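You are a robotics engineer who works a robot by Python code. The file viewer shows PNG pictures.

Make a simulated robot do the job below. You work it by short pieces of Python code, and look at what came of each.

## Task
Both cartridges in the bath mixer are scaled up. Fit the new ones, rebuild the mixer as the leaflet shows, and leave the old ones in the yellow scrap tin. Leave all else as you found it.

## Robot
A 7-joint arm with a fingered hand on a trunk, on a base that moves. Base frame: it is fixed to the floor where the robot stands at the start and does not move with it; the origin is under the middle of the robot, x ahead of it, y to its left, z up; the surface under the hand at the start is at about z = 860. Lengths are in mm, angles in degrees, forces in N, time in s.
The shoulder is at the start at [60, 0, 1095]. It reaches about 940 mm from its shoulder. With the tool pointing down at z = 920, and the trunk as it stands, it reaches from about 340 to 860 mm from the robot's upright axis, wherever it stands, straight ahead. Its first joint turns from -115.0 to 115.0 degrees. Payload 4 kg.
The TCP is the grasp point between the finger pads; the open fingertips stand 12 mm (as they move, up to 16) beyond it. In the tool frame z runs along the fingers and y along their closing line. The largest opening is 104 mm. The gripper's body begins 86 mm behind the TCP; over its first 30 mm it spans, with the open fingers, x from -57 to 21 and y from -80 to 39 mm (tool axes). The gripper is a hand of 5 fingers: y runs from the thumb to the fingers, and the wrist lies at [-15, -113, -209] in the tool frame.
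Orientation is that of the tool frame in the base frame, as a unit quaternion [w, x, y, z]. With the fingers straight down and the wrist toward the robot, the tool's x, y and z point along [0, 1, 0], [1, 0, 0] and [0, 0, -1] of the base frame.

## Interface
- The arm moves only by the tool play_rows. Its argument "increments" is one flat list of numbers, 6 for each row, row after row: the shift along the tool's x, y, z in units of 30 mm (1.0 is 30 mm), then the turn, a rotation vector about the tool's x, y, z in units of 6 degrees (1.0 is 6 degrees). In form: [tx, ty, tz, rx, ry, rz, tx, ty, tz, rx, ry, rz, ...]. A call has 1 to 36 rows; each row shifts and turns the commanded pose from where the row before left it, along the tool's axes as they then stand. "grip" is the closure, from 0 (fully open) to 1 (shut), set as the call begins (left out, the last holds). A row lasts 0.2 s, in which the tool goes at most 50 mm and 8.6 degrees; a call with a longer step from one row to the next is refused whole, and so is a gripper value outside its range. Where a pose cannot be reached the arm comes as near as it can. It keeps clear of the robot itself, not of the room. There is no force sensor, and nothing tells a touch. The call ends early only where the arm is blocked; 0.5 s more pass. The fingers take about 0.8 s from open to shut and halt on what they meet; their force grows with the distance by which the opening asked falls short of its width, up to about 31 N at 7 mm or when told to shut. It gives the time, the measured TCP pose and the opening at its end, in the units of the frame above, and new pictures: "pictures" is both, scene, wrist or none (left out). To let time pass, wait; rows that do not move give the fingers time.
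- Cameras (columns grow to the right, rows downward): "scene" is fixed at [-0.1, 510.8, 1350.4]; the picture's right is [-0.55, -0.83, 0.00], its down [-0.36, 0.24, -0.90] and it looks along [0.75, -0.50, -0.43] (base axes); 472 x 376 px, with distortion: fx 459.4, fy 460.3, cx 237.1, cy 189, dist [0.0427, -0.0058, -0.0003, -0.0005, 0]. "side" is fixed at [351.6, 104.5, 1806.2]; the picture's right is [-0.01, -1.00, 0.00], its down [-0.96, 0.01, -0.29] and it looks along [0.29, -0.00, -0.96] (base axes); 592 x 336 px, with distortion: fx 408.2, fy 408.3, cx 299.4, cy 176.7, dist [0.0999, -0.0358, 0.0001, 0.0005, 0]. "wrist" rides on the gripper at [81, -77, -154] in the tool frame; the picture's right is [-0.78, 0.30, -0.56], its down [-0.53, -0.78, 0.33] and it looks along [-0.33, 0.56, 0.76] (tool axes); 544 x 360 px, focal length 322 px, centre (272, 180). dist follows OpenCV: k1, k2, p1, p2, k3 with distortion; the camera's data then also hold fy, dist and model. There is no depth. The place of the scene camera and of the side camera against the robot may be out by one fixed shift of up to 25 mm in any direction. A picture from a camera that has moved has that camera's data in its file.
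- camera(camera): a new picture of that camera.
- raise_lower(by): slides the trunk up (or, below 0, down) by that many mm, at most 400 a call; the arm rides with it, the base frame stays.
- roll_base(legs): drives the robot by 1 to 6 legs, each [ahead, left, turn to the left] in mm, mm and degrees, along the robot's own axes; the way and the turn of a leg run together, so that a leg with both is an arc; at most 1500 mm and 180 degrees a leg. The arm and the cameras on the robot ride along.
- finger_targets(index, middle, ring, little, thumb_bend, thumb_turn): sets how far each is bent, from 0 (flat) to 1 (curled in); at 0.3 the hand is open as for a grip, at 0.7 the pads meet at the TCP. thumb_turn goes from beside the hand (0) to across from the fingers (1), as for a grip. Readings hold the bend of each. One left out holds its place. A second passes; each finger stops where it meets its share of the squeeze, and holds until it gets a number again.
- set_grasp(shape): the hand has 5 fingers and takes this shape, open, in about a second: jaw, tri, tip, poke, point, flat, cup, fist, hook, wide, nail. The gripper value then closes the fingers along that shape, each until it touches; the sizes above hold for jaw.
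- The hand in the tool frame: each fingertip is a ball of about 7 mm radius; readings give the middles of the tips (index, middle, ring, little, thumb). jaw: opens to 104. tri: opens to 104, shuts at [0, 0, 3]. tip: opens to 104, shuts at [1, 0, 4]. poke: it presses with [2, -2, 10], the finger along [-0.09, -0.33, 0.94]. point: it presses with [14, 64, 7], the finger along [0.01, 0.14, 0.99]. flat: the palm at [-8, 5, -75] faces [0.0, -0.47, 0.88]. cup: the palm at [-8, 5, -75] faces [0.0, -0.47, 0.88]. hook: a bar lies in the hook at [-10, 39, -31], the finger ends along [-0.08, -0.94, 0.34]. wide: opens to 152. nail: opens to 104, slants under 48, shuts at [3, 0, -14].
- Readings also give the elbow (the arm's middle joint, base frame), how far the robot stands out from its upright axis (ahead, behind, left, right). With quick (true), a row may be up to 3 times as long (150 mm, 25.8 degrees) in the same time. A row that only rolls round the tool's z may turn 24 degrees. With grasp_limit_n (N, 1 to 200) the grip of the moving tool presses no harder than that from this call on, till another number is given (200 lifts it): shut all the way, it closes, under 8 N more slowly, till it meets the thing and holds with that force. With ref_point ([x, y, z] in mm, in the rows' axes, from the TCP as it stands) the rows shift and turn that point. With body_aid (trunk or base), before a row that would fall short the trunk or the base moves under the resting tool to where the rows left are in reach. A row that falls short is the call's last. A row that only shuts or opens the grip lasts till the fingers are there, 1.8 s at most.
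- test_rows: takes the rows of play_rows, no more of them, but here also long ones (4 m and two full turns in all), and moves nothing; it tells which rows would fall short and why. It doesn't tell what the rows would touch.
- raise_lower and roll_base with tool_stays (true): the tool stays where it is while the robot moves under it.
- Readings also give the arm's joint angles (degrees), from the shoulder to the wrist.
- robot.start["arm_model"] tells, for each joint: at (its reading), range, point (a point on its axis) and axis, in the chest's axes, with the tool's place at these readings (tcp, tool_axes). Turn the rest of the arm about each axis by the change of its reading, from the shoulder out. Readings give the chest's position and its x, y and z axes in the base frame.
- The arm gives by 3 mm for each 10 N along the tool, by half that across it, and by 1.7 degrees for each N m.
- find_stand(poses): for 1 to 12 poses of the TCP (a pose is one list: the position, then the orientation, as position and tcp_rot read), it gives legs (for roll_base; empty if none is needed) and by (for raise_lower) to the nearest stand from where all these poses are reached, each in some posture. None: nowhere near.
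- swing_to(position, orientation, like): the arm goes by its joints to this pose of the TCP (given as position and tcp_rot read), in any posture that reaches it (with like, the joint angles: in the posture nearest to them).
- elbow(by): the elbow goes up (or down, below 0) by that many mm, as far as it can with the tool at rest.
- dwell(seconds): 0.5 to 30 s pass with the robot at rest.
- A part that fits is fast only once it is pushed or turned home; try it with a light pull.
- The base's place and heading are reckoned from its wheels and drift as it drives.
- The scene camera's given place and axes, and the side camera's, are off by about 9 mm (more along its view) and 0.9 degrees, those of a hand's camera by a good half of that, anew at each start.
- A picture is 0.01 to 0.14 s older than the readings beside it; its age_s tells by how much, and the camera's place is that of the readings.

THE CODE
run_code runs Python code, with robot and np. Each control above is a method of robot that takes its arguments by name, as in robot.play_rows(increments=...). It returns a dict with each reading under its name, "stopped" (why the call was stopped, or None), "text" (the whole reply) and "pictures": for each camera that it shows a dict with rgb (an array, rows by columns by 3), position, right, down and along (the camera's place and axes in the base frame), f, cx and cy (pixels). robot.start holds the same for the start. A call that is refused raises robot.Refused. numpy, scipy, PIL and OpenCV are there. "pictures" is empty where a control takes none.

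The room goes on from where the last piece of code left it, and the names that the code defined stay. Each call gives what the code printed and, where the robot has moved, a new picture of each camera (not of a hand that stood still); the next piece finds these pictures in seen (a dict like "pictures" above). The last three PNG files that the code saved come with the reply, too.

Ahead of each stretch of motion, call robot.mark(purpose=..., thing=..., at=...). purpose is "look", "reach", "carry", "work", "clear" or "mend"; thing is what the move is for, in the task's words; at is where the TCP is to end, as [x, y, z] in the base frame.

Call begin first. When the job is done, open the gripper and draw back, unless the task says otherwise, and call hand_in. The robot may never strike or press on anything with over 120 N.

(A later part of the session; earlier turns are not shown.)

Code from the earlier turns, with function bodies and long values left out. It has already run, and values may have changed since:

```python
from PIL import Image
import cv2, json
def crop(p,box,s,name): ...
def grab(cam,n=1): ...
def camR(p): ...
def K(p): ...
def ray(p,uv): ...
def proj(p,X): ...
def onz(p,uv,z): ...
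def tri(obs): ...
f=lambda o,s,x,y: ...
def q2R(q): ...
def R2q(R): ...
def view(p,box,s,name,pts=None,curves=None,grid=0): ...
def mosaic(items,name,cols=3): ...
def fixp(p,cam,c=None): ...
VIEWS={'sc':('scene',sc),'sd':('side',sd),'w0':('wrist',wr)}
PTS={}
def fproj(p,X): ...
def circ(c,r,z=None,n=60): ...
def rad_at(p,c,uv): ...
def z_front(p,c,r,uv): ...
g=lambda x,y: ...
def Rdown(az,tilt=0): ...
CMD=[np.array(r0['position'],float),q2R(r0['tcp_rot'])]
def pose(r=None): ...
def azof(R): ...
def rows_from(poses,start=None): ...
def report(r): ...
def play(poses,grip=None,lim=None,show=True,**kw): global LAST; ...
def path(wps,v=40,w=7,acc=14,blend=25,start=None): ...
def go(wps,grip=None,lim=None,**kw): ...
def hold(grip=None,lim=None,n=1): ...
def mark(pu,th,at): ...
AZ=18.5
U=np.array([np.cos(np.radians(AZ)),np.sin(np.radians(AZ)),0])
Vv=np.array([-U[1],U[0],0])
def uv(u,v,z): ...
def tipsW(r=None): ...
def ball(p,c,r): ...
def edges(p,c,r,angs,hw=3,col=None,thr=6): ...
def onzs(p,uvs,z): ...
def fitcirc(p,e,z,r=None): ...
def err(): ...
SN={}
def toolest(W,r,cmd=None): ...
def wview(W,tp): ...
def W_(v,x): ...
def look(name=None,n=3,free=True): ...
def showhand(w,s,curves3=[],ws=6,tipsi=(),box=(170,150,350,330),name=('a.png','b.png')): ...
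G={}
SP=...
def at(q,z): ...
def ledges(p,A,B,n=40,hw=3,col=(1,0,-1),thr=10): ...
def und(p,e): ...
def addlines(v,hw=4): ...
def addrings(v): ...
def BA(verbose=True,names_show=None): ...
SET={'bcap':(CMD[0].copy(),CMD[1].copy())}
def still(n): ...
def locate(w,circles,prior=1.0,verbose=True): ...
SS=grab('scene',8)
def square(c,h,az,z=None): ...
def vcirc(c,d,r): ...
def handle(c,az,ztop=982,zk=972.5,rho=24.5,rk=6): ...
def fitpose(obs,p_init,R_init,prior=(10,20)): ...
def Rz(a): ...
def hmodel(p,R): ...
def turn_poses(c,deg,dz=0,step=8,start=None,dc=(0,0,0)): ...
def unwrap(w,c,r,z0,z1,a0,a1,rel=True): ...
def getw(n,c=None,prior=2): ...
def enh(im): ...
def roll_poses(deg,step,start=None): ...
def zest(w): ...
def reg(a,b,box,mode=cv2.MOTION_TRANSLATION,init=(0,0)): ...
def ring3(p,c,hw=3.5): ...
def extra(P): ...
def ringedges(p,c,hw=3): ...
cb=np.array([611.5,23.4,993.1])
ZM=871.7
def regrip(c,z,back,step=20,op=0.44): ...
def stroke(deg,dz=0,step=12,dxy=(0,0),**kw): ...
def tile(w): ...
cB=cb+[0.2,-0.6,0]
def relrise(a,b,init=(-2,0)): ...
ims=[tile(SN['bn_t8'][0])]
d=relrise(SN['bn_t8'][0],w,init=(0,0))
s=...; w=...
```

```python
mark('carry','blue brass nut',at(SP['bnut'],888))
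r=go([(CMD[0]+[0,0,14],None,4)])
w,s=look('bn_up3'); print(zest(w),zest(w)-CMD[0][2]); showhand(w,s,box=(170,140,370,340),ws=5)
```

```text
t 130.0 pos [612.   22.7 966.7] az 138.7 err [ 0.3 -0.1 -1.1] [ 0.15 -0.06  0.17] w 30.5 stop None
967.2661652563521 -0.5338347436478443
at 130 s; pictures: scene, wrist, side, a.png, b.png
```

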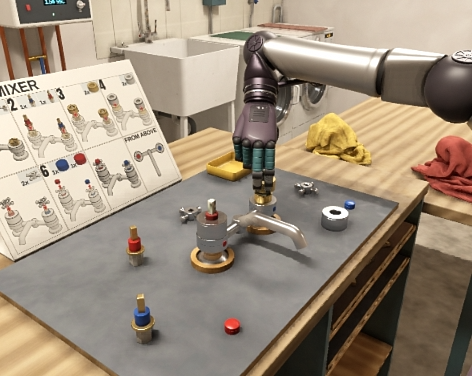

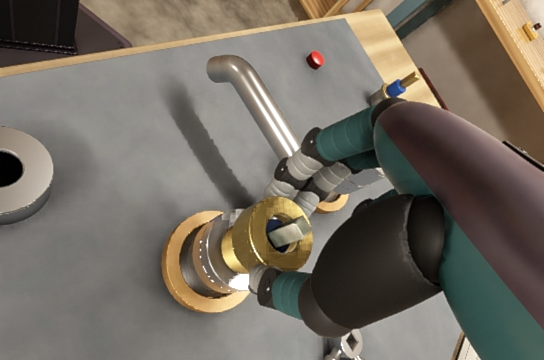

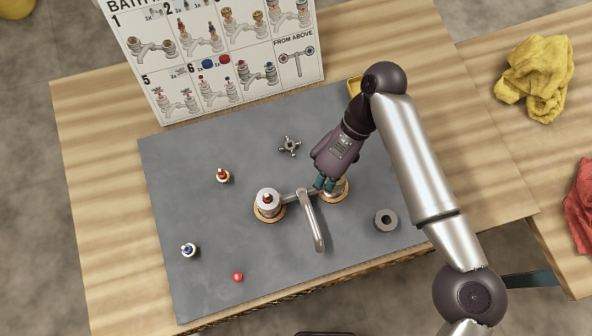

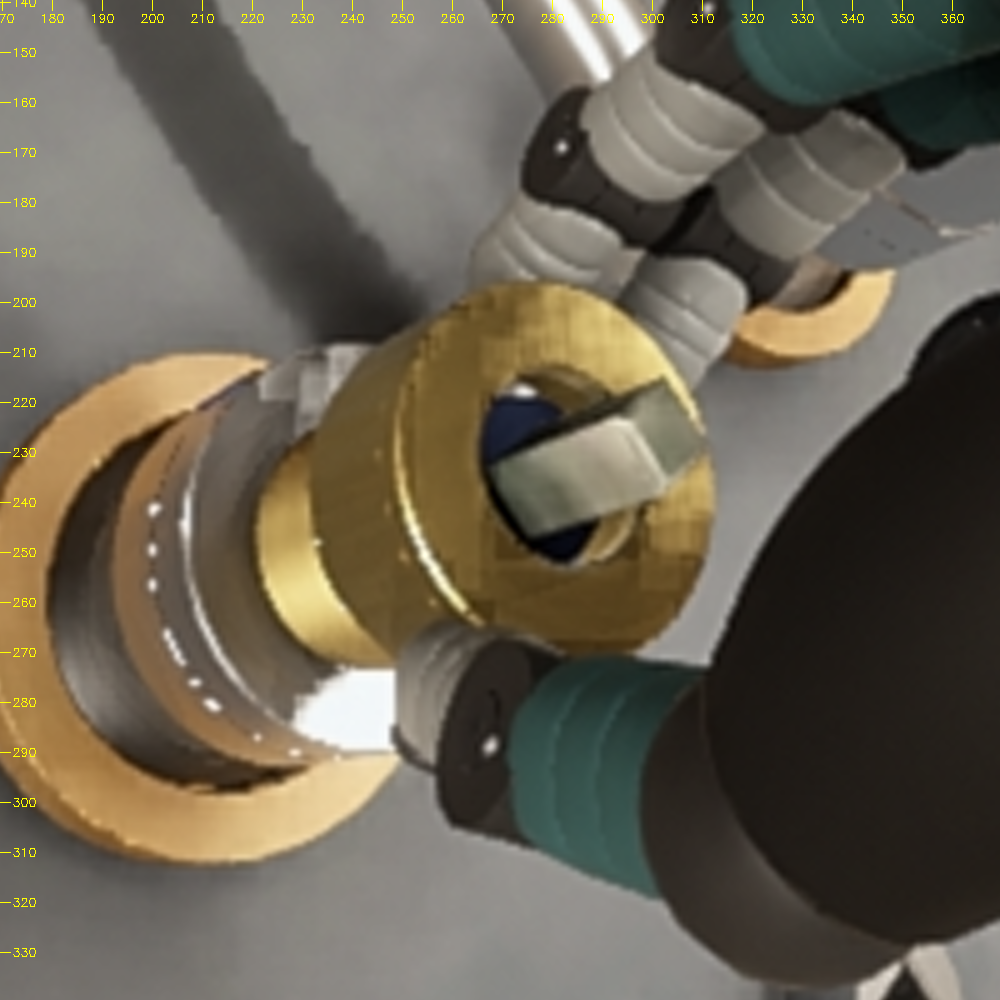

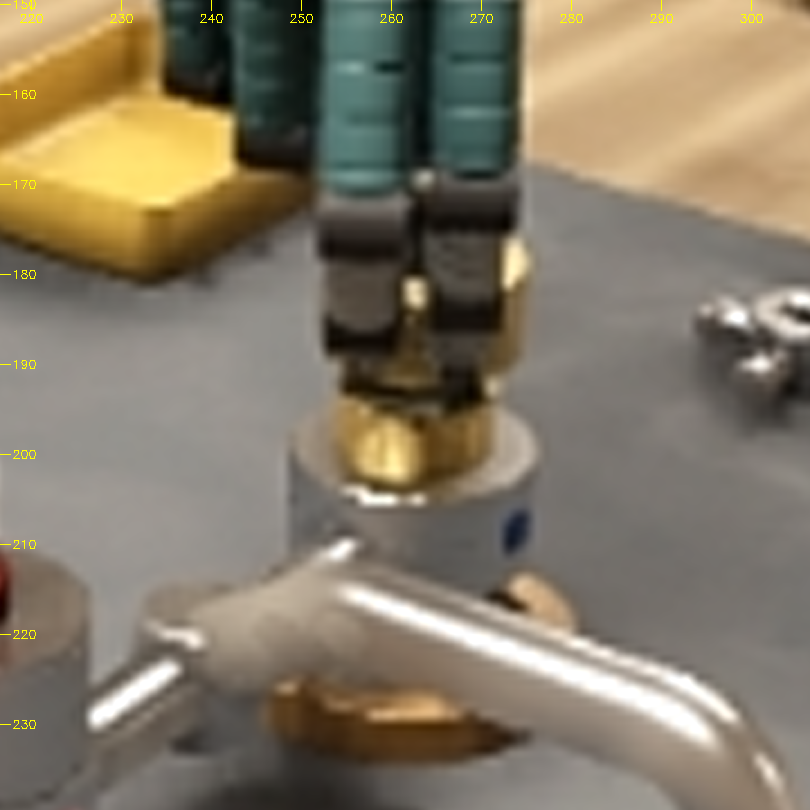

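```python
tgt=at(SP['bnut'],888.8)
r=go([(at(CMD[0],1000),None,14),(at(CMD[0],1024),Rdown(125),25),(at(CMD[0]+(tgt-CMD[0])*0.75,1020),Rdown(70)),(at(tgt,935),Rdown(AZ)),(at(tgt,901),None,22),(tgt,None,7)],blend=15,w=8); print(r['fingertips'])
w,s=look('bn_down'); print(w['tool'][0])
mark('clear','blue brass nut',at(CMD[0],930))
hold(grip=0.45); SET['bnut']=(CMD[0].copy(),CMD[1].copy())
w2_,s=look('bn_rel',n=6); 
Image.fromarray(np.hstack([view(x,(210,160,340,300),5,None,grid=10) for x in (w,w2_)])).save('c.png')
view(s,(238,160,288,220),16,'a.png',grid=10,curves=[fproj(s,circ(cb,r_,z)) for r_,z in ((15.3,944),(10.2,963),(17,928))])
sd2=fixp(grab('side',6),'side'); view(sd2,(310,155,360,205),16,'b.png',grid=10)
```

```text
t 134.9 pos [639.6 -62.  888.7] az 18.6 err [-0.61  0.2  -0.1 ] [-0.09  0.07  0.05] w 29.7 stop None
[[9.2, 22.3, 3.9], [-8.7, 22.3, 3.0], [-25.2, -4.4, -64.7], [-37.2, -4.8, -71.2], [-0.3, -24.5, 2.7]]
[640.09 -61.47 888.6 ]
t 136.3 pos [639.7 -62.  888.8] az 18.6 err [-0.51  0.2   0.  ] [-0.09  0.07  0.05] w 57.3 stop None
at 136 s; pictures: scene, wrist, side, c.png, a.png, b.png
```

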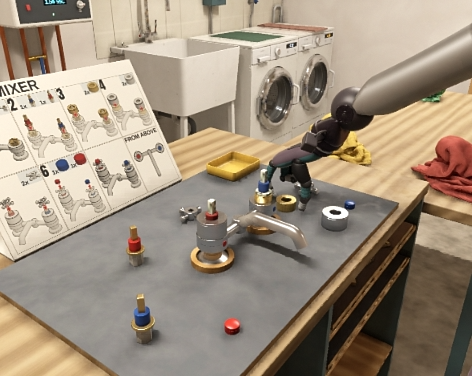

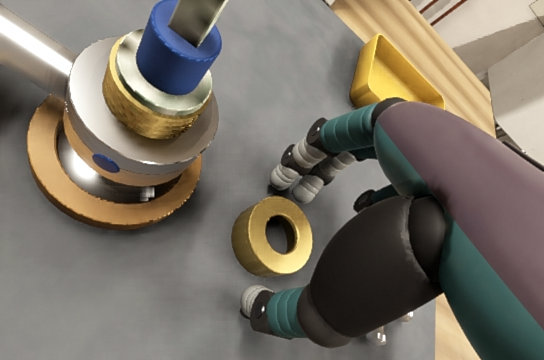

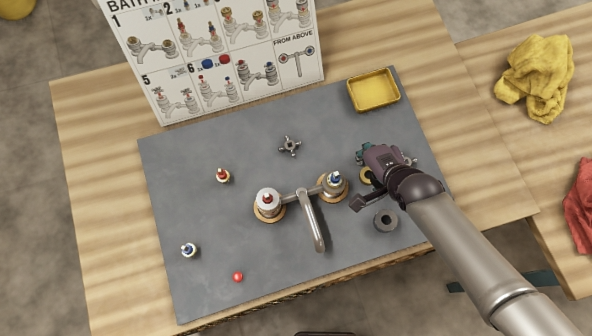

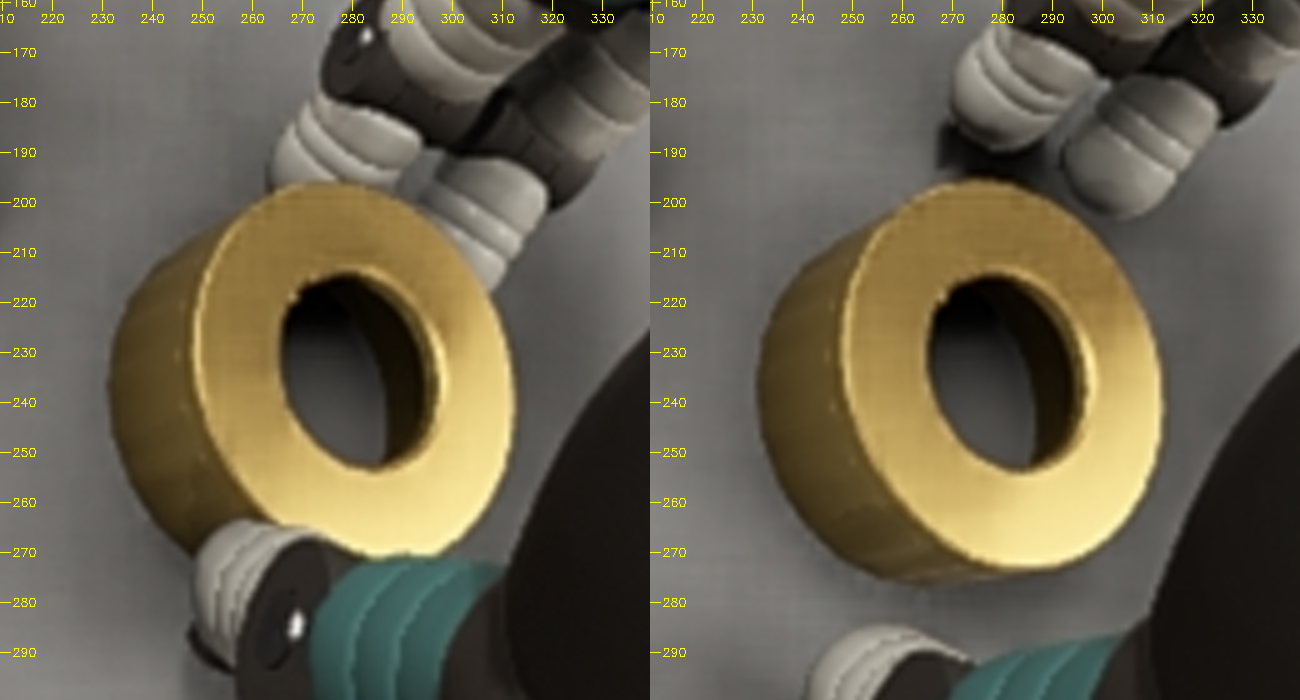

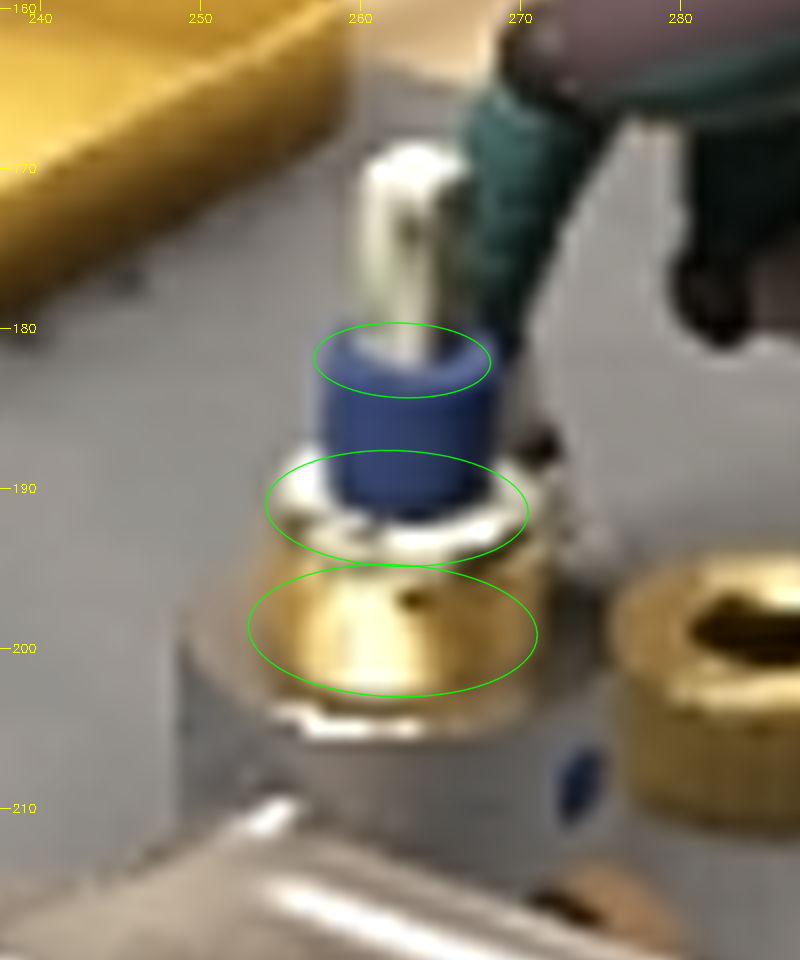

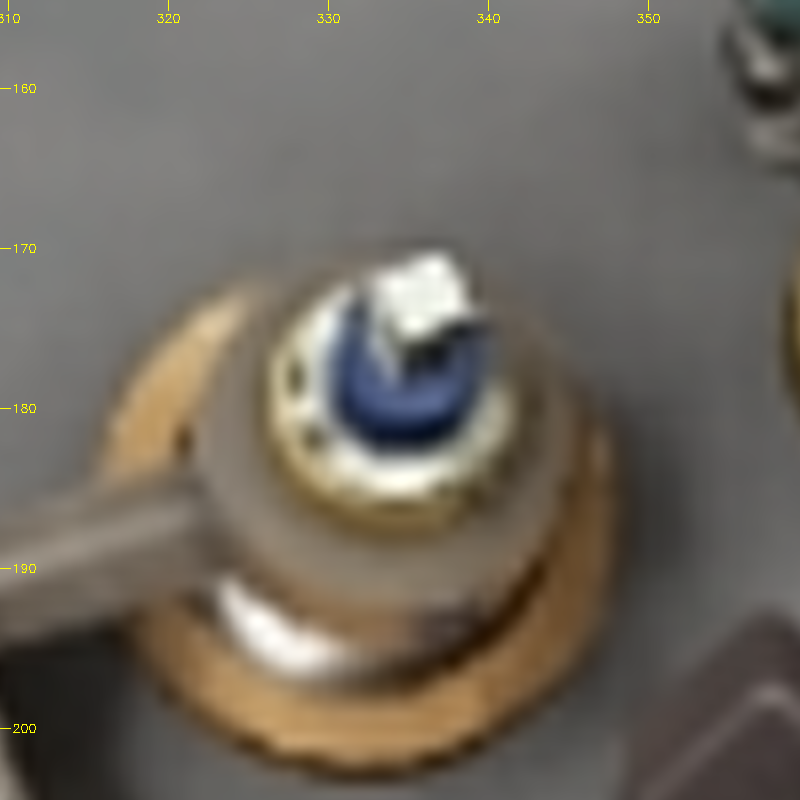

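```python
cs=[circ(cb,r_,z) for r_,z in ((15.3,945),(10.2,963),(10.2,945),(17,928),(17,942),(26,928))]
view(w2_,(50,0,250,200),5,'c.png',grid=10,curves=[fproj(w2_,c) for c in cs])
tgt=at(cb+[-0.3,-0.6,0],960)+1.0*U
mark('reach','old blue cartridge',tgt)
r=go([(at(CMD[0],960),None,25),(at(CMD[0]+(tgt-CMD[0])*0.15,1018),None),(at(tgt,1018),Rdown(AZ)),(at(tgt,978),None,20),(tgt,None,9)],grip=0.58); print(r['fingertips'])
w,s=look('bo_pre'); print(w['tool'][0]); showhand(w,s,cs)
```

```text
t 139.3 pos [611.4  25.8 959.3] az 18.6 err [-0.75  2.68 -0.7 ] [-0.09  0.07  0.05] w 41.4 stop None
[[8.0, 28.8, 4.1], [-9.5, 29.0, 3.8], [-24.6, -6.7, -55.2], [-35.8, -8.2, -61.5], [-0.5, -29.0, 2.6]]
[611.42  24.05 959.44]
at 139 s; pictures: scene, wrist, side, c.png, a.png, b.png
```

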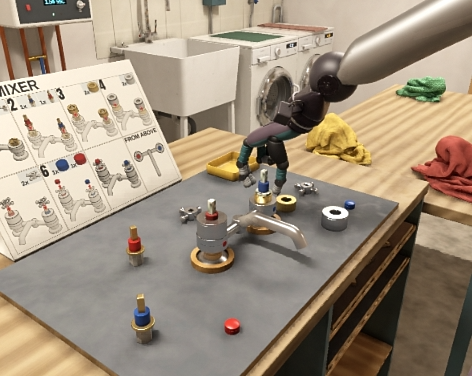

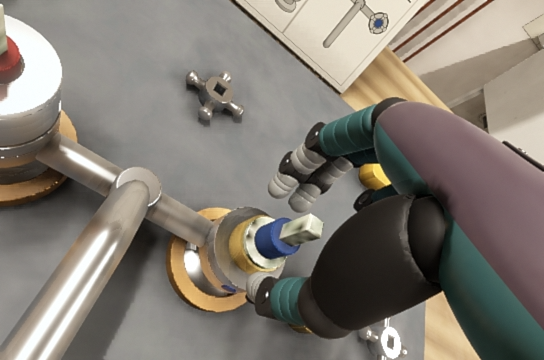

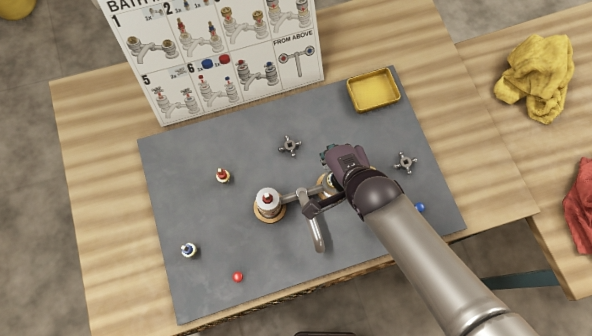

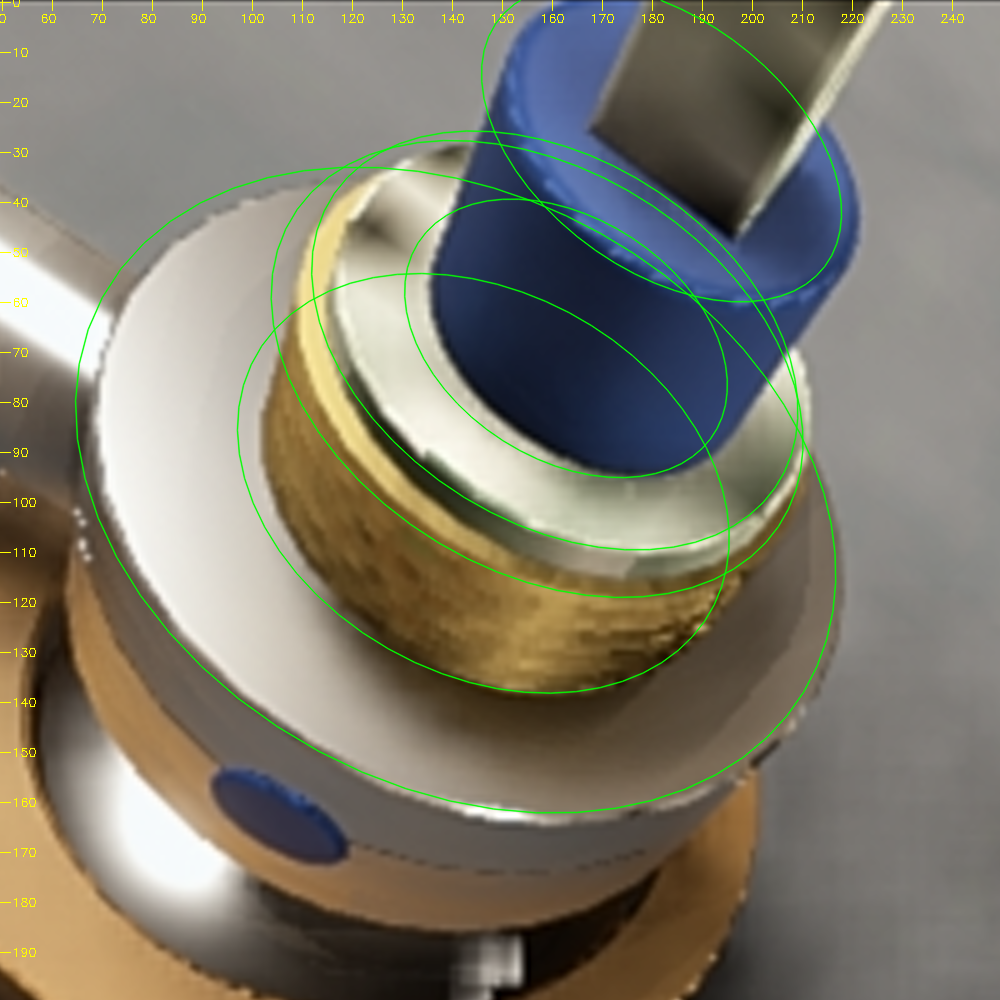

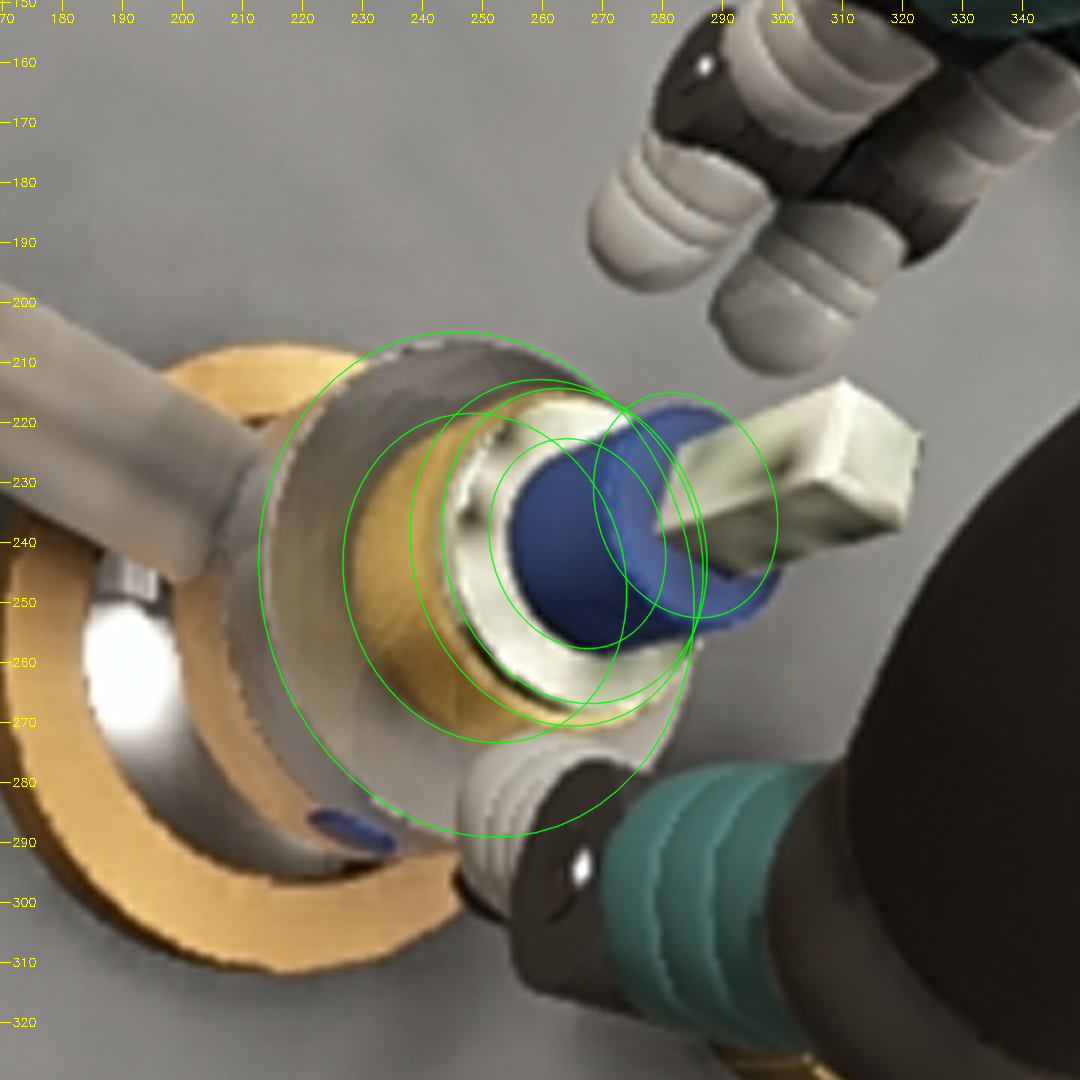

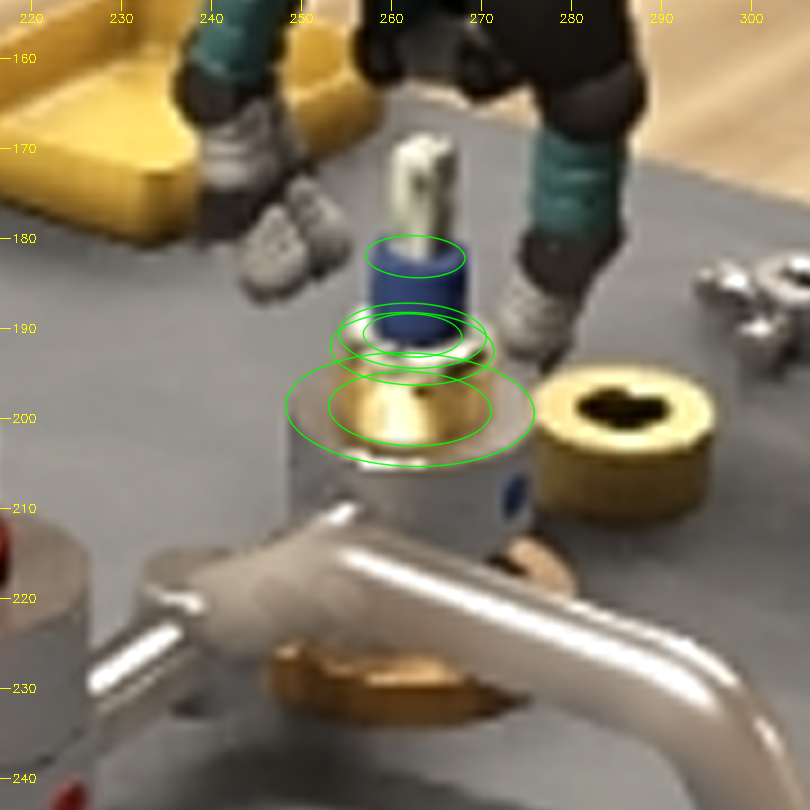

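```python
r=play([(CMD[0]-1.5*Vv,CMD[1])]*5,grip=1,lim=14); print(r['fingertips'])
w,s=look('bo_grip',free=False); G['bcart']=(CMD[0].copy(),CMD[1].copy())
showhand(w,s,name=('c.png','b.png'))
mark('work','old blue cartridge',CMD[0]+[0,0,50])
r=go([(CMD[0]+[0,0,10],None,3),(CMD[0]+[0,0,52],None,8)]); print(r['fingertips'])
w,s=look('bo_up',n=6); showhand(w,s)
```

```text
t 140.9 pos [611.8  23.4 958.4] az 18.6 err [-0.82  1.71 -1.6 ] [-0.09  0.07  0.05] w 12.8 stop None
[[8.8, 11.6, 3.9], [-9.2, 12.2, 4.1], [-25.6, -7.1, -57.9], [-36.5, -7.3, -62.8], [0.5, -14.6, 3.1]]
t 143.3 pos [ 611.1   21.2 1011.6] az 18.6 err [-1.52 -0.49 -0.4 ] [-0.09  0.07  0.05] w 9.9 stop None
[[8.8, 11.6, 3.9], [-9.2, 12.2, 4.1], [-25.3, -3.8, -65.1], [-37.3, -5.0, -70.0], [0.5, -14.6, 3.1]]
at 143 s; pictures: scene, wrist, side, c.png, a.png, b.png
```

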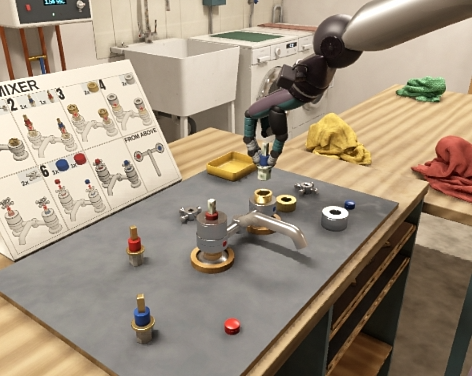

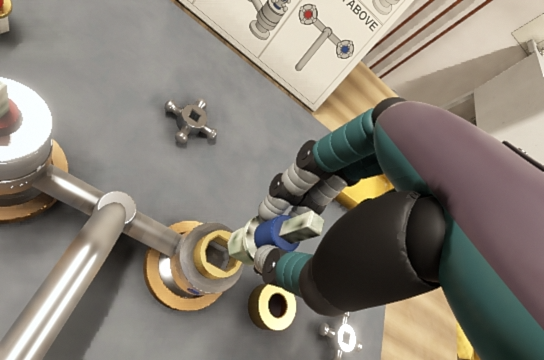

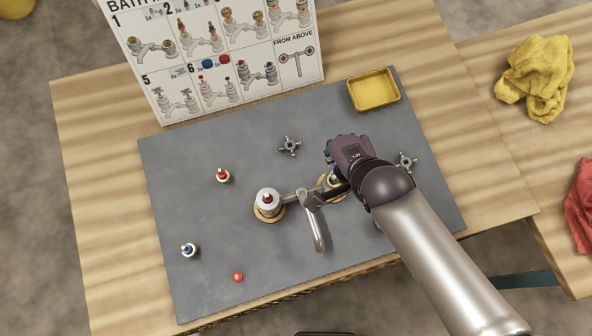

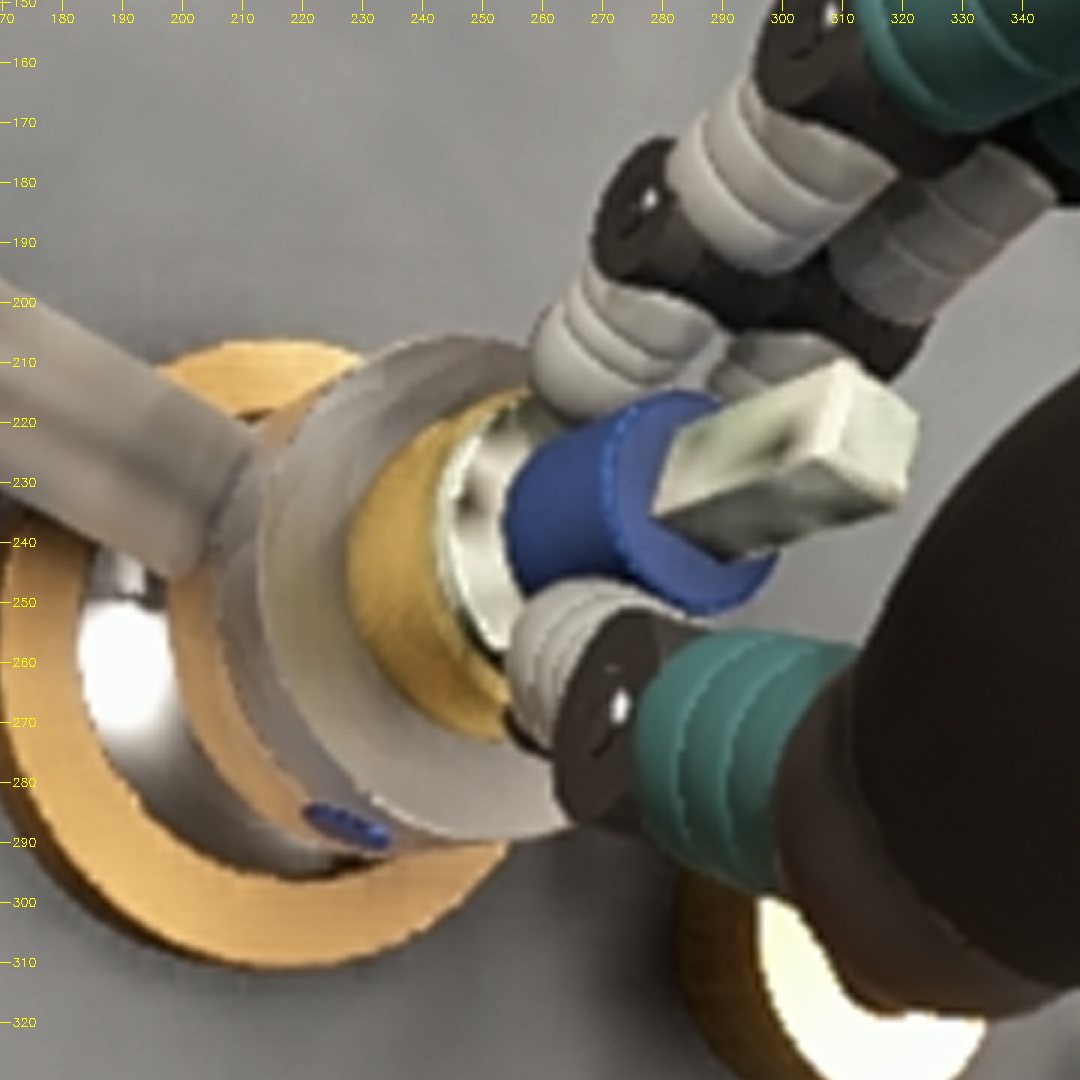

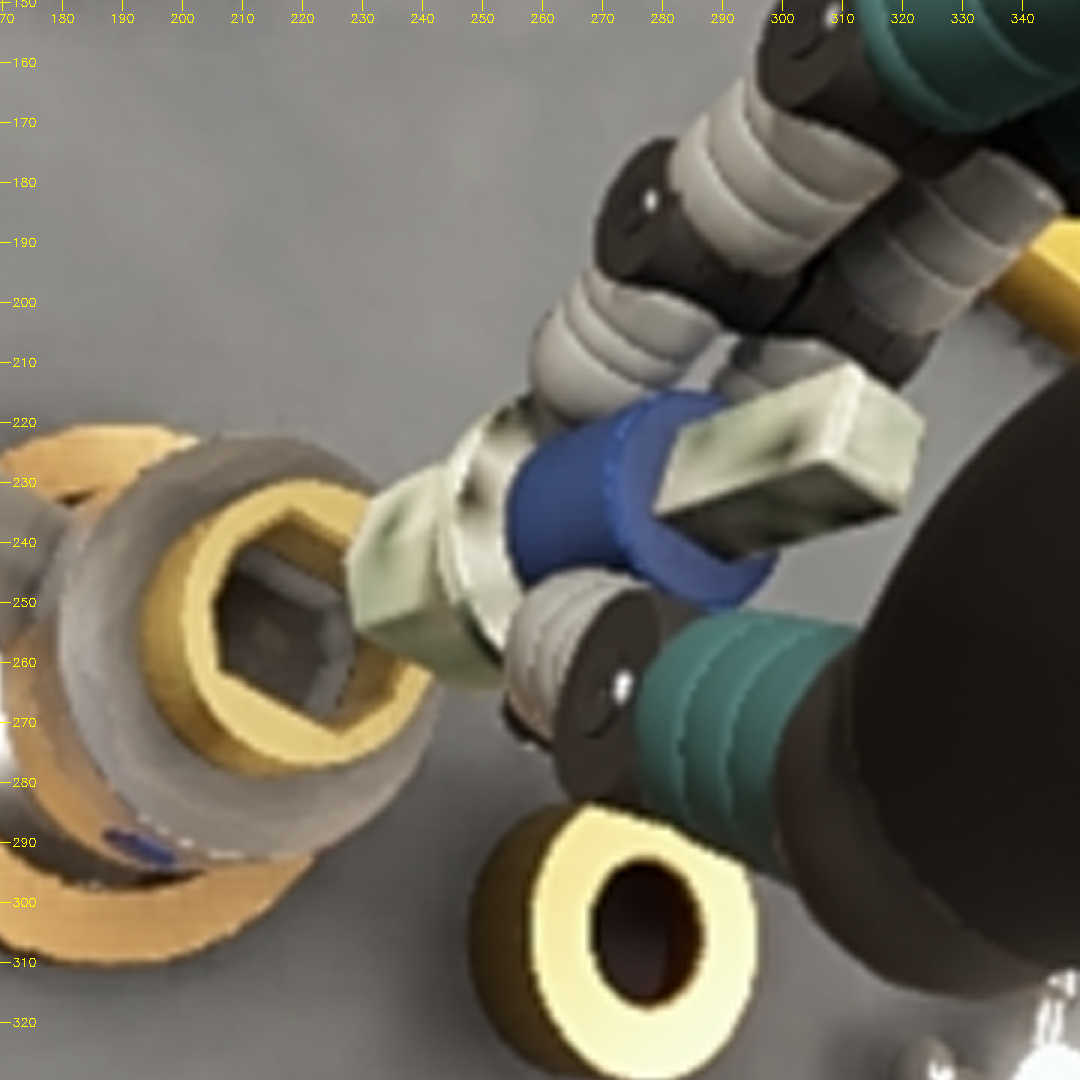

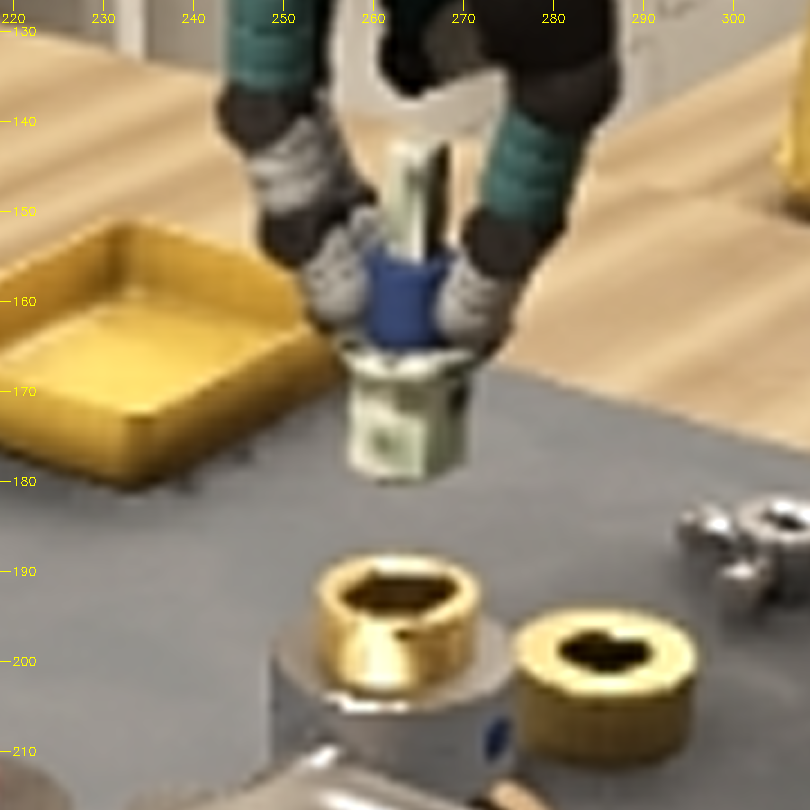

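```python
def rect(p,c,z,half=22,sc_=14,az=None,curves=(),name=None):
    az=AZ if az is None else az
    u_=np.array([np.cos(np.radians(az)),np.sin(np.radians(az)),0]);v_=np.array([-u_[1],u_[0],0])
    n=int(2*half*sc_);t=(np.arange(n)+0.5)/sc_-half
    A,B=np.meshgrid(-t,-t); X=at(c,z)+B[...,None]*u_+A[...,None]*v_     # up = u, left = v
    q=fproj(p,X.reshape(-1,3)).reshape(n,n,2).astype(np.float32)
    out=cv2.remap(np.asarray(p['rgb']),q[...,0],q[...,1],cv2.INTER_CUBIC)
    for k in range(-int(half)//5*5+5,int(half),5):
        x=int((half-k)*sc_); cv2.line(out,(x,0),(x,8),(255,255,0),1);cv2.putText(out,str(k),(x-8,20),0,0.4,(255,255,0),1)
        cv2.line(out,(0,x),(8,x),(255,255,0),1);cv2.putText(out,str(k),(10,x+4),0,0.4,(255,255,0),1)
    cv2.drawMarker(out,(n//2,n//2),(0,255,0),cv2.MARKER_CROSS,10,1)
    for cv in curves:
        d=np.asarray(cv)-at(c,z); P2=np.stack([(half-d@v_)*sc_-0.5,(half-d@u_)*sc_-0.5],1)
        cv2.polylines(out,[np.round(P2*16).astype(np.int32)],False,(0,255,0),1,cv2.LINE_AA,4)
    if name: Image.fromarray(out).save(name)
    return out
sd2=fixp(grab('side',6),'side')
Image.fromarray(np.hstack([rect(w,cb,943),rect(s,cb,943)])).save('a.png')
bct=PTS['bct'];rct=PTS['rct']
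Image.fromarray(np.vstack([np.hstack([rect(getw(n),c,ZM,sc_=10) for n,c in [('rcap_down',bct),('bn_t3',bct)]]+[rect(fixp(SS,'scene'),bct,ZM,sc_=10)]),
 np.hstack([rect(getw(n),rct,ZM,sc_=10) for n in ['w4','rh_pre','w1'] if n in SN]+[rect(fixp(VIEWS['w1'][1],'wrist'),rct,ZM,sc_=10)])])).save('b.png')
Image.fromarray(np.vstack([np.hstack([rect(getw('rcap_down'),bct,917.5,half=15,sc_=14),rect(getw('bn_t3'),bct,941.5,half=15,sc_=14),rect(sd2,bct,941.5,half=15,sc_=14)]),
 np.hstack([rect(getw(n),rct,941.5,half=15,sc_=14) for n in ['w4','rh_pre','rh_up']])])).save('c.png')
```

```text
at 143 s; pictures: a.png, b.png, c.png
```

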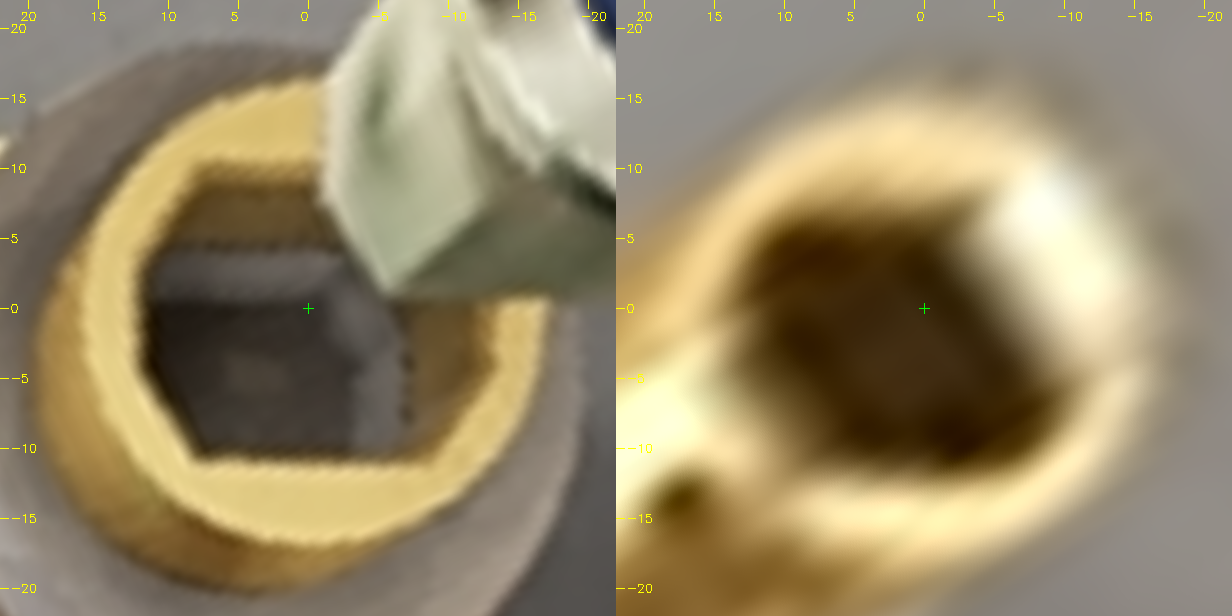

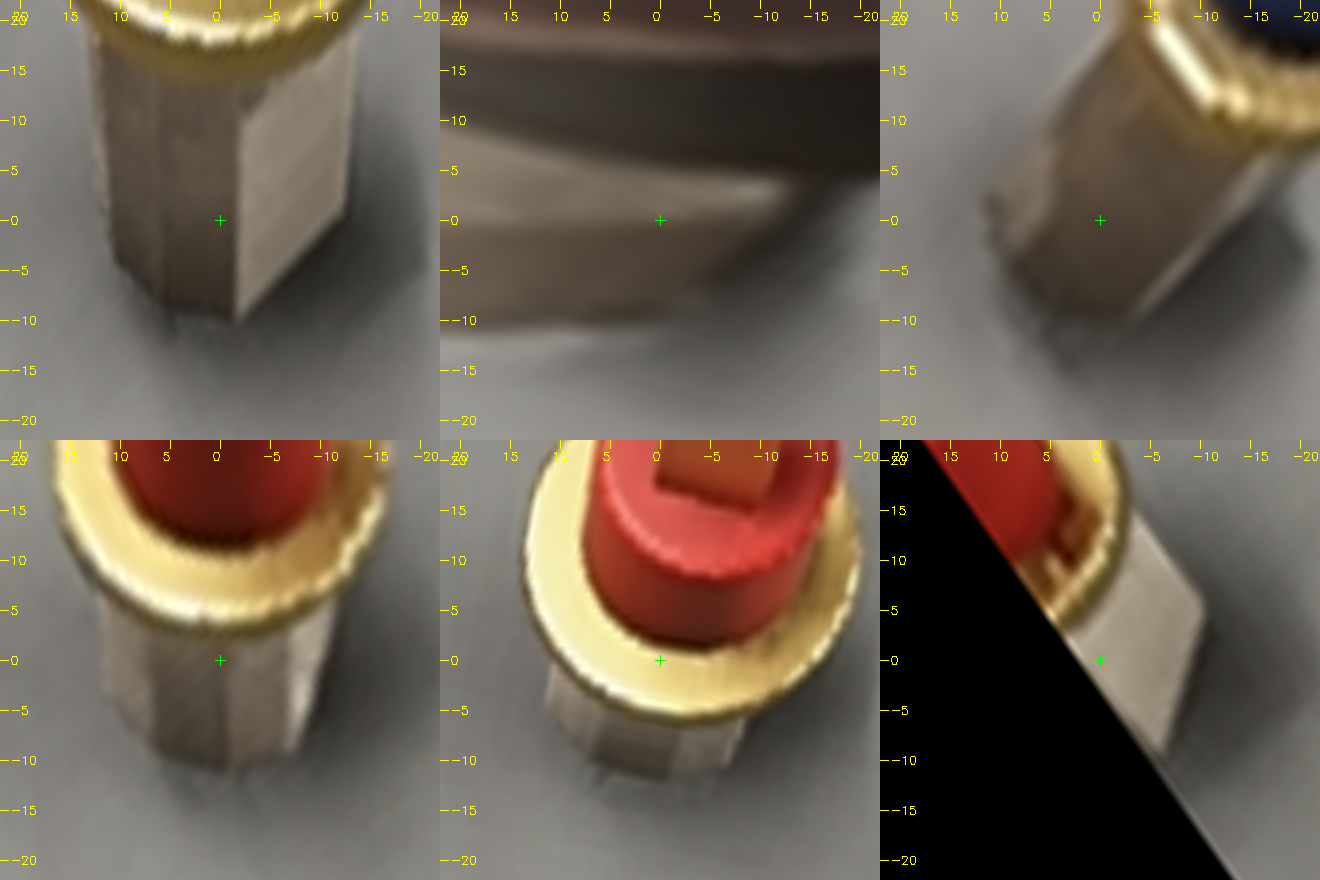

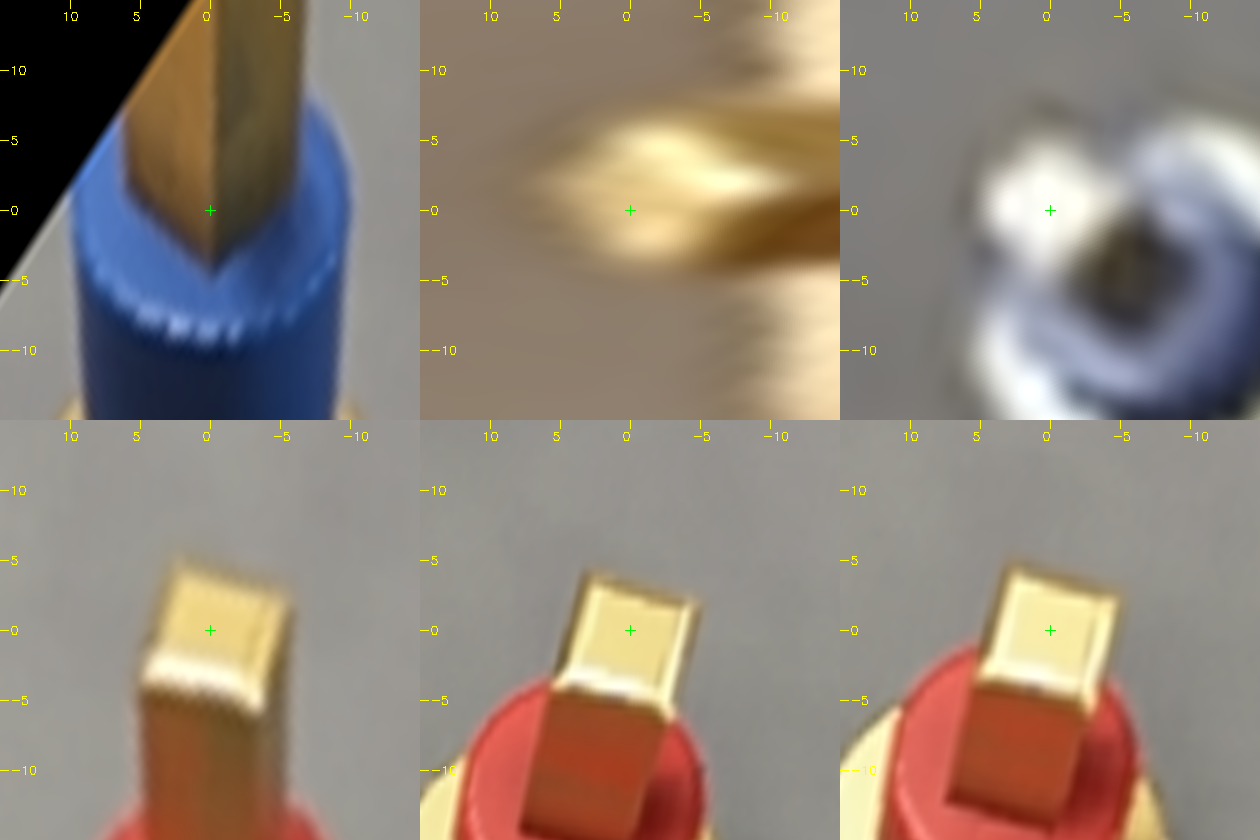

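```python
TIN=np.mean([PTS[n] for n in ['tinNL','tinFL','tinFR','tinNR']],0); print(TIN)
SOCK={'b':at(cb,943)-0.3*U-0.5*Vv}
tgt=at(TIN-19*Vv-5*U,916)
P_=path([(at(CMD[0]+(tgt-CMD[0])*0.6,1005),Rdown(8)),(at(tgt,965),Rdown(0)),(at(tgt,930),None,20),(tgt,None,6)])
print(robot.test_rows(increments=rows_from(P_))['text'].split('\n')[0])
mark('carry','old blue cartridge',tgt)
r=play(P_); print(r['fingertips'],r['joint angles'])
w,s=look('bo_down'); print(w['tool'][0]); showhand(w,s,box=(140,120,380,360),ws=4)
```

```text
[855.8  -79.35 896.44]
every row is in reach
t 146.2 pos [857.4 -99.3 916.8] az 0.0 err [ 0.32 -0.34  0.8 ] [-0.08 -0.24  0.  ] w 10.2 stop None
[[8.8, 11.6, 3.9], [-9.2, 12.2, 4.1], [-25.3, -3.8, -65.1], [-37.3, -5.0, -70.0], [0.6, -14.2, 2.6]] [16.6, 80.6, 46.6, 19.4, -44.0, 48.6, -3.3]
[856.77 -99.13 916.58]
at 146 s; pictures: scene, wrist, side, a.png, b.png
```

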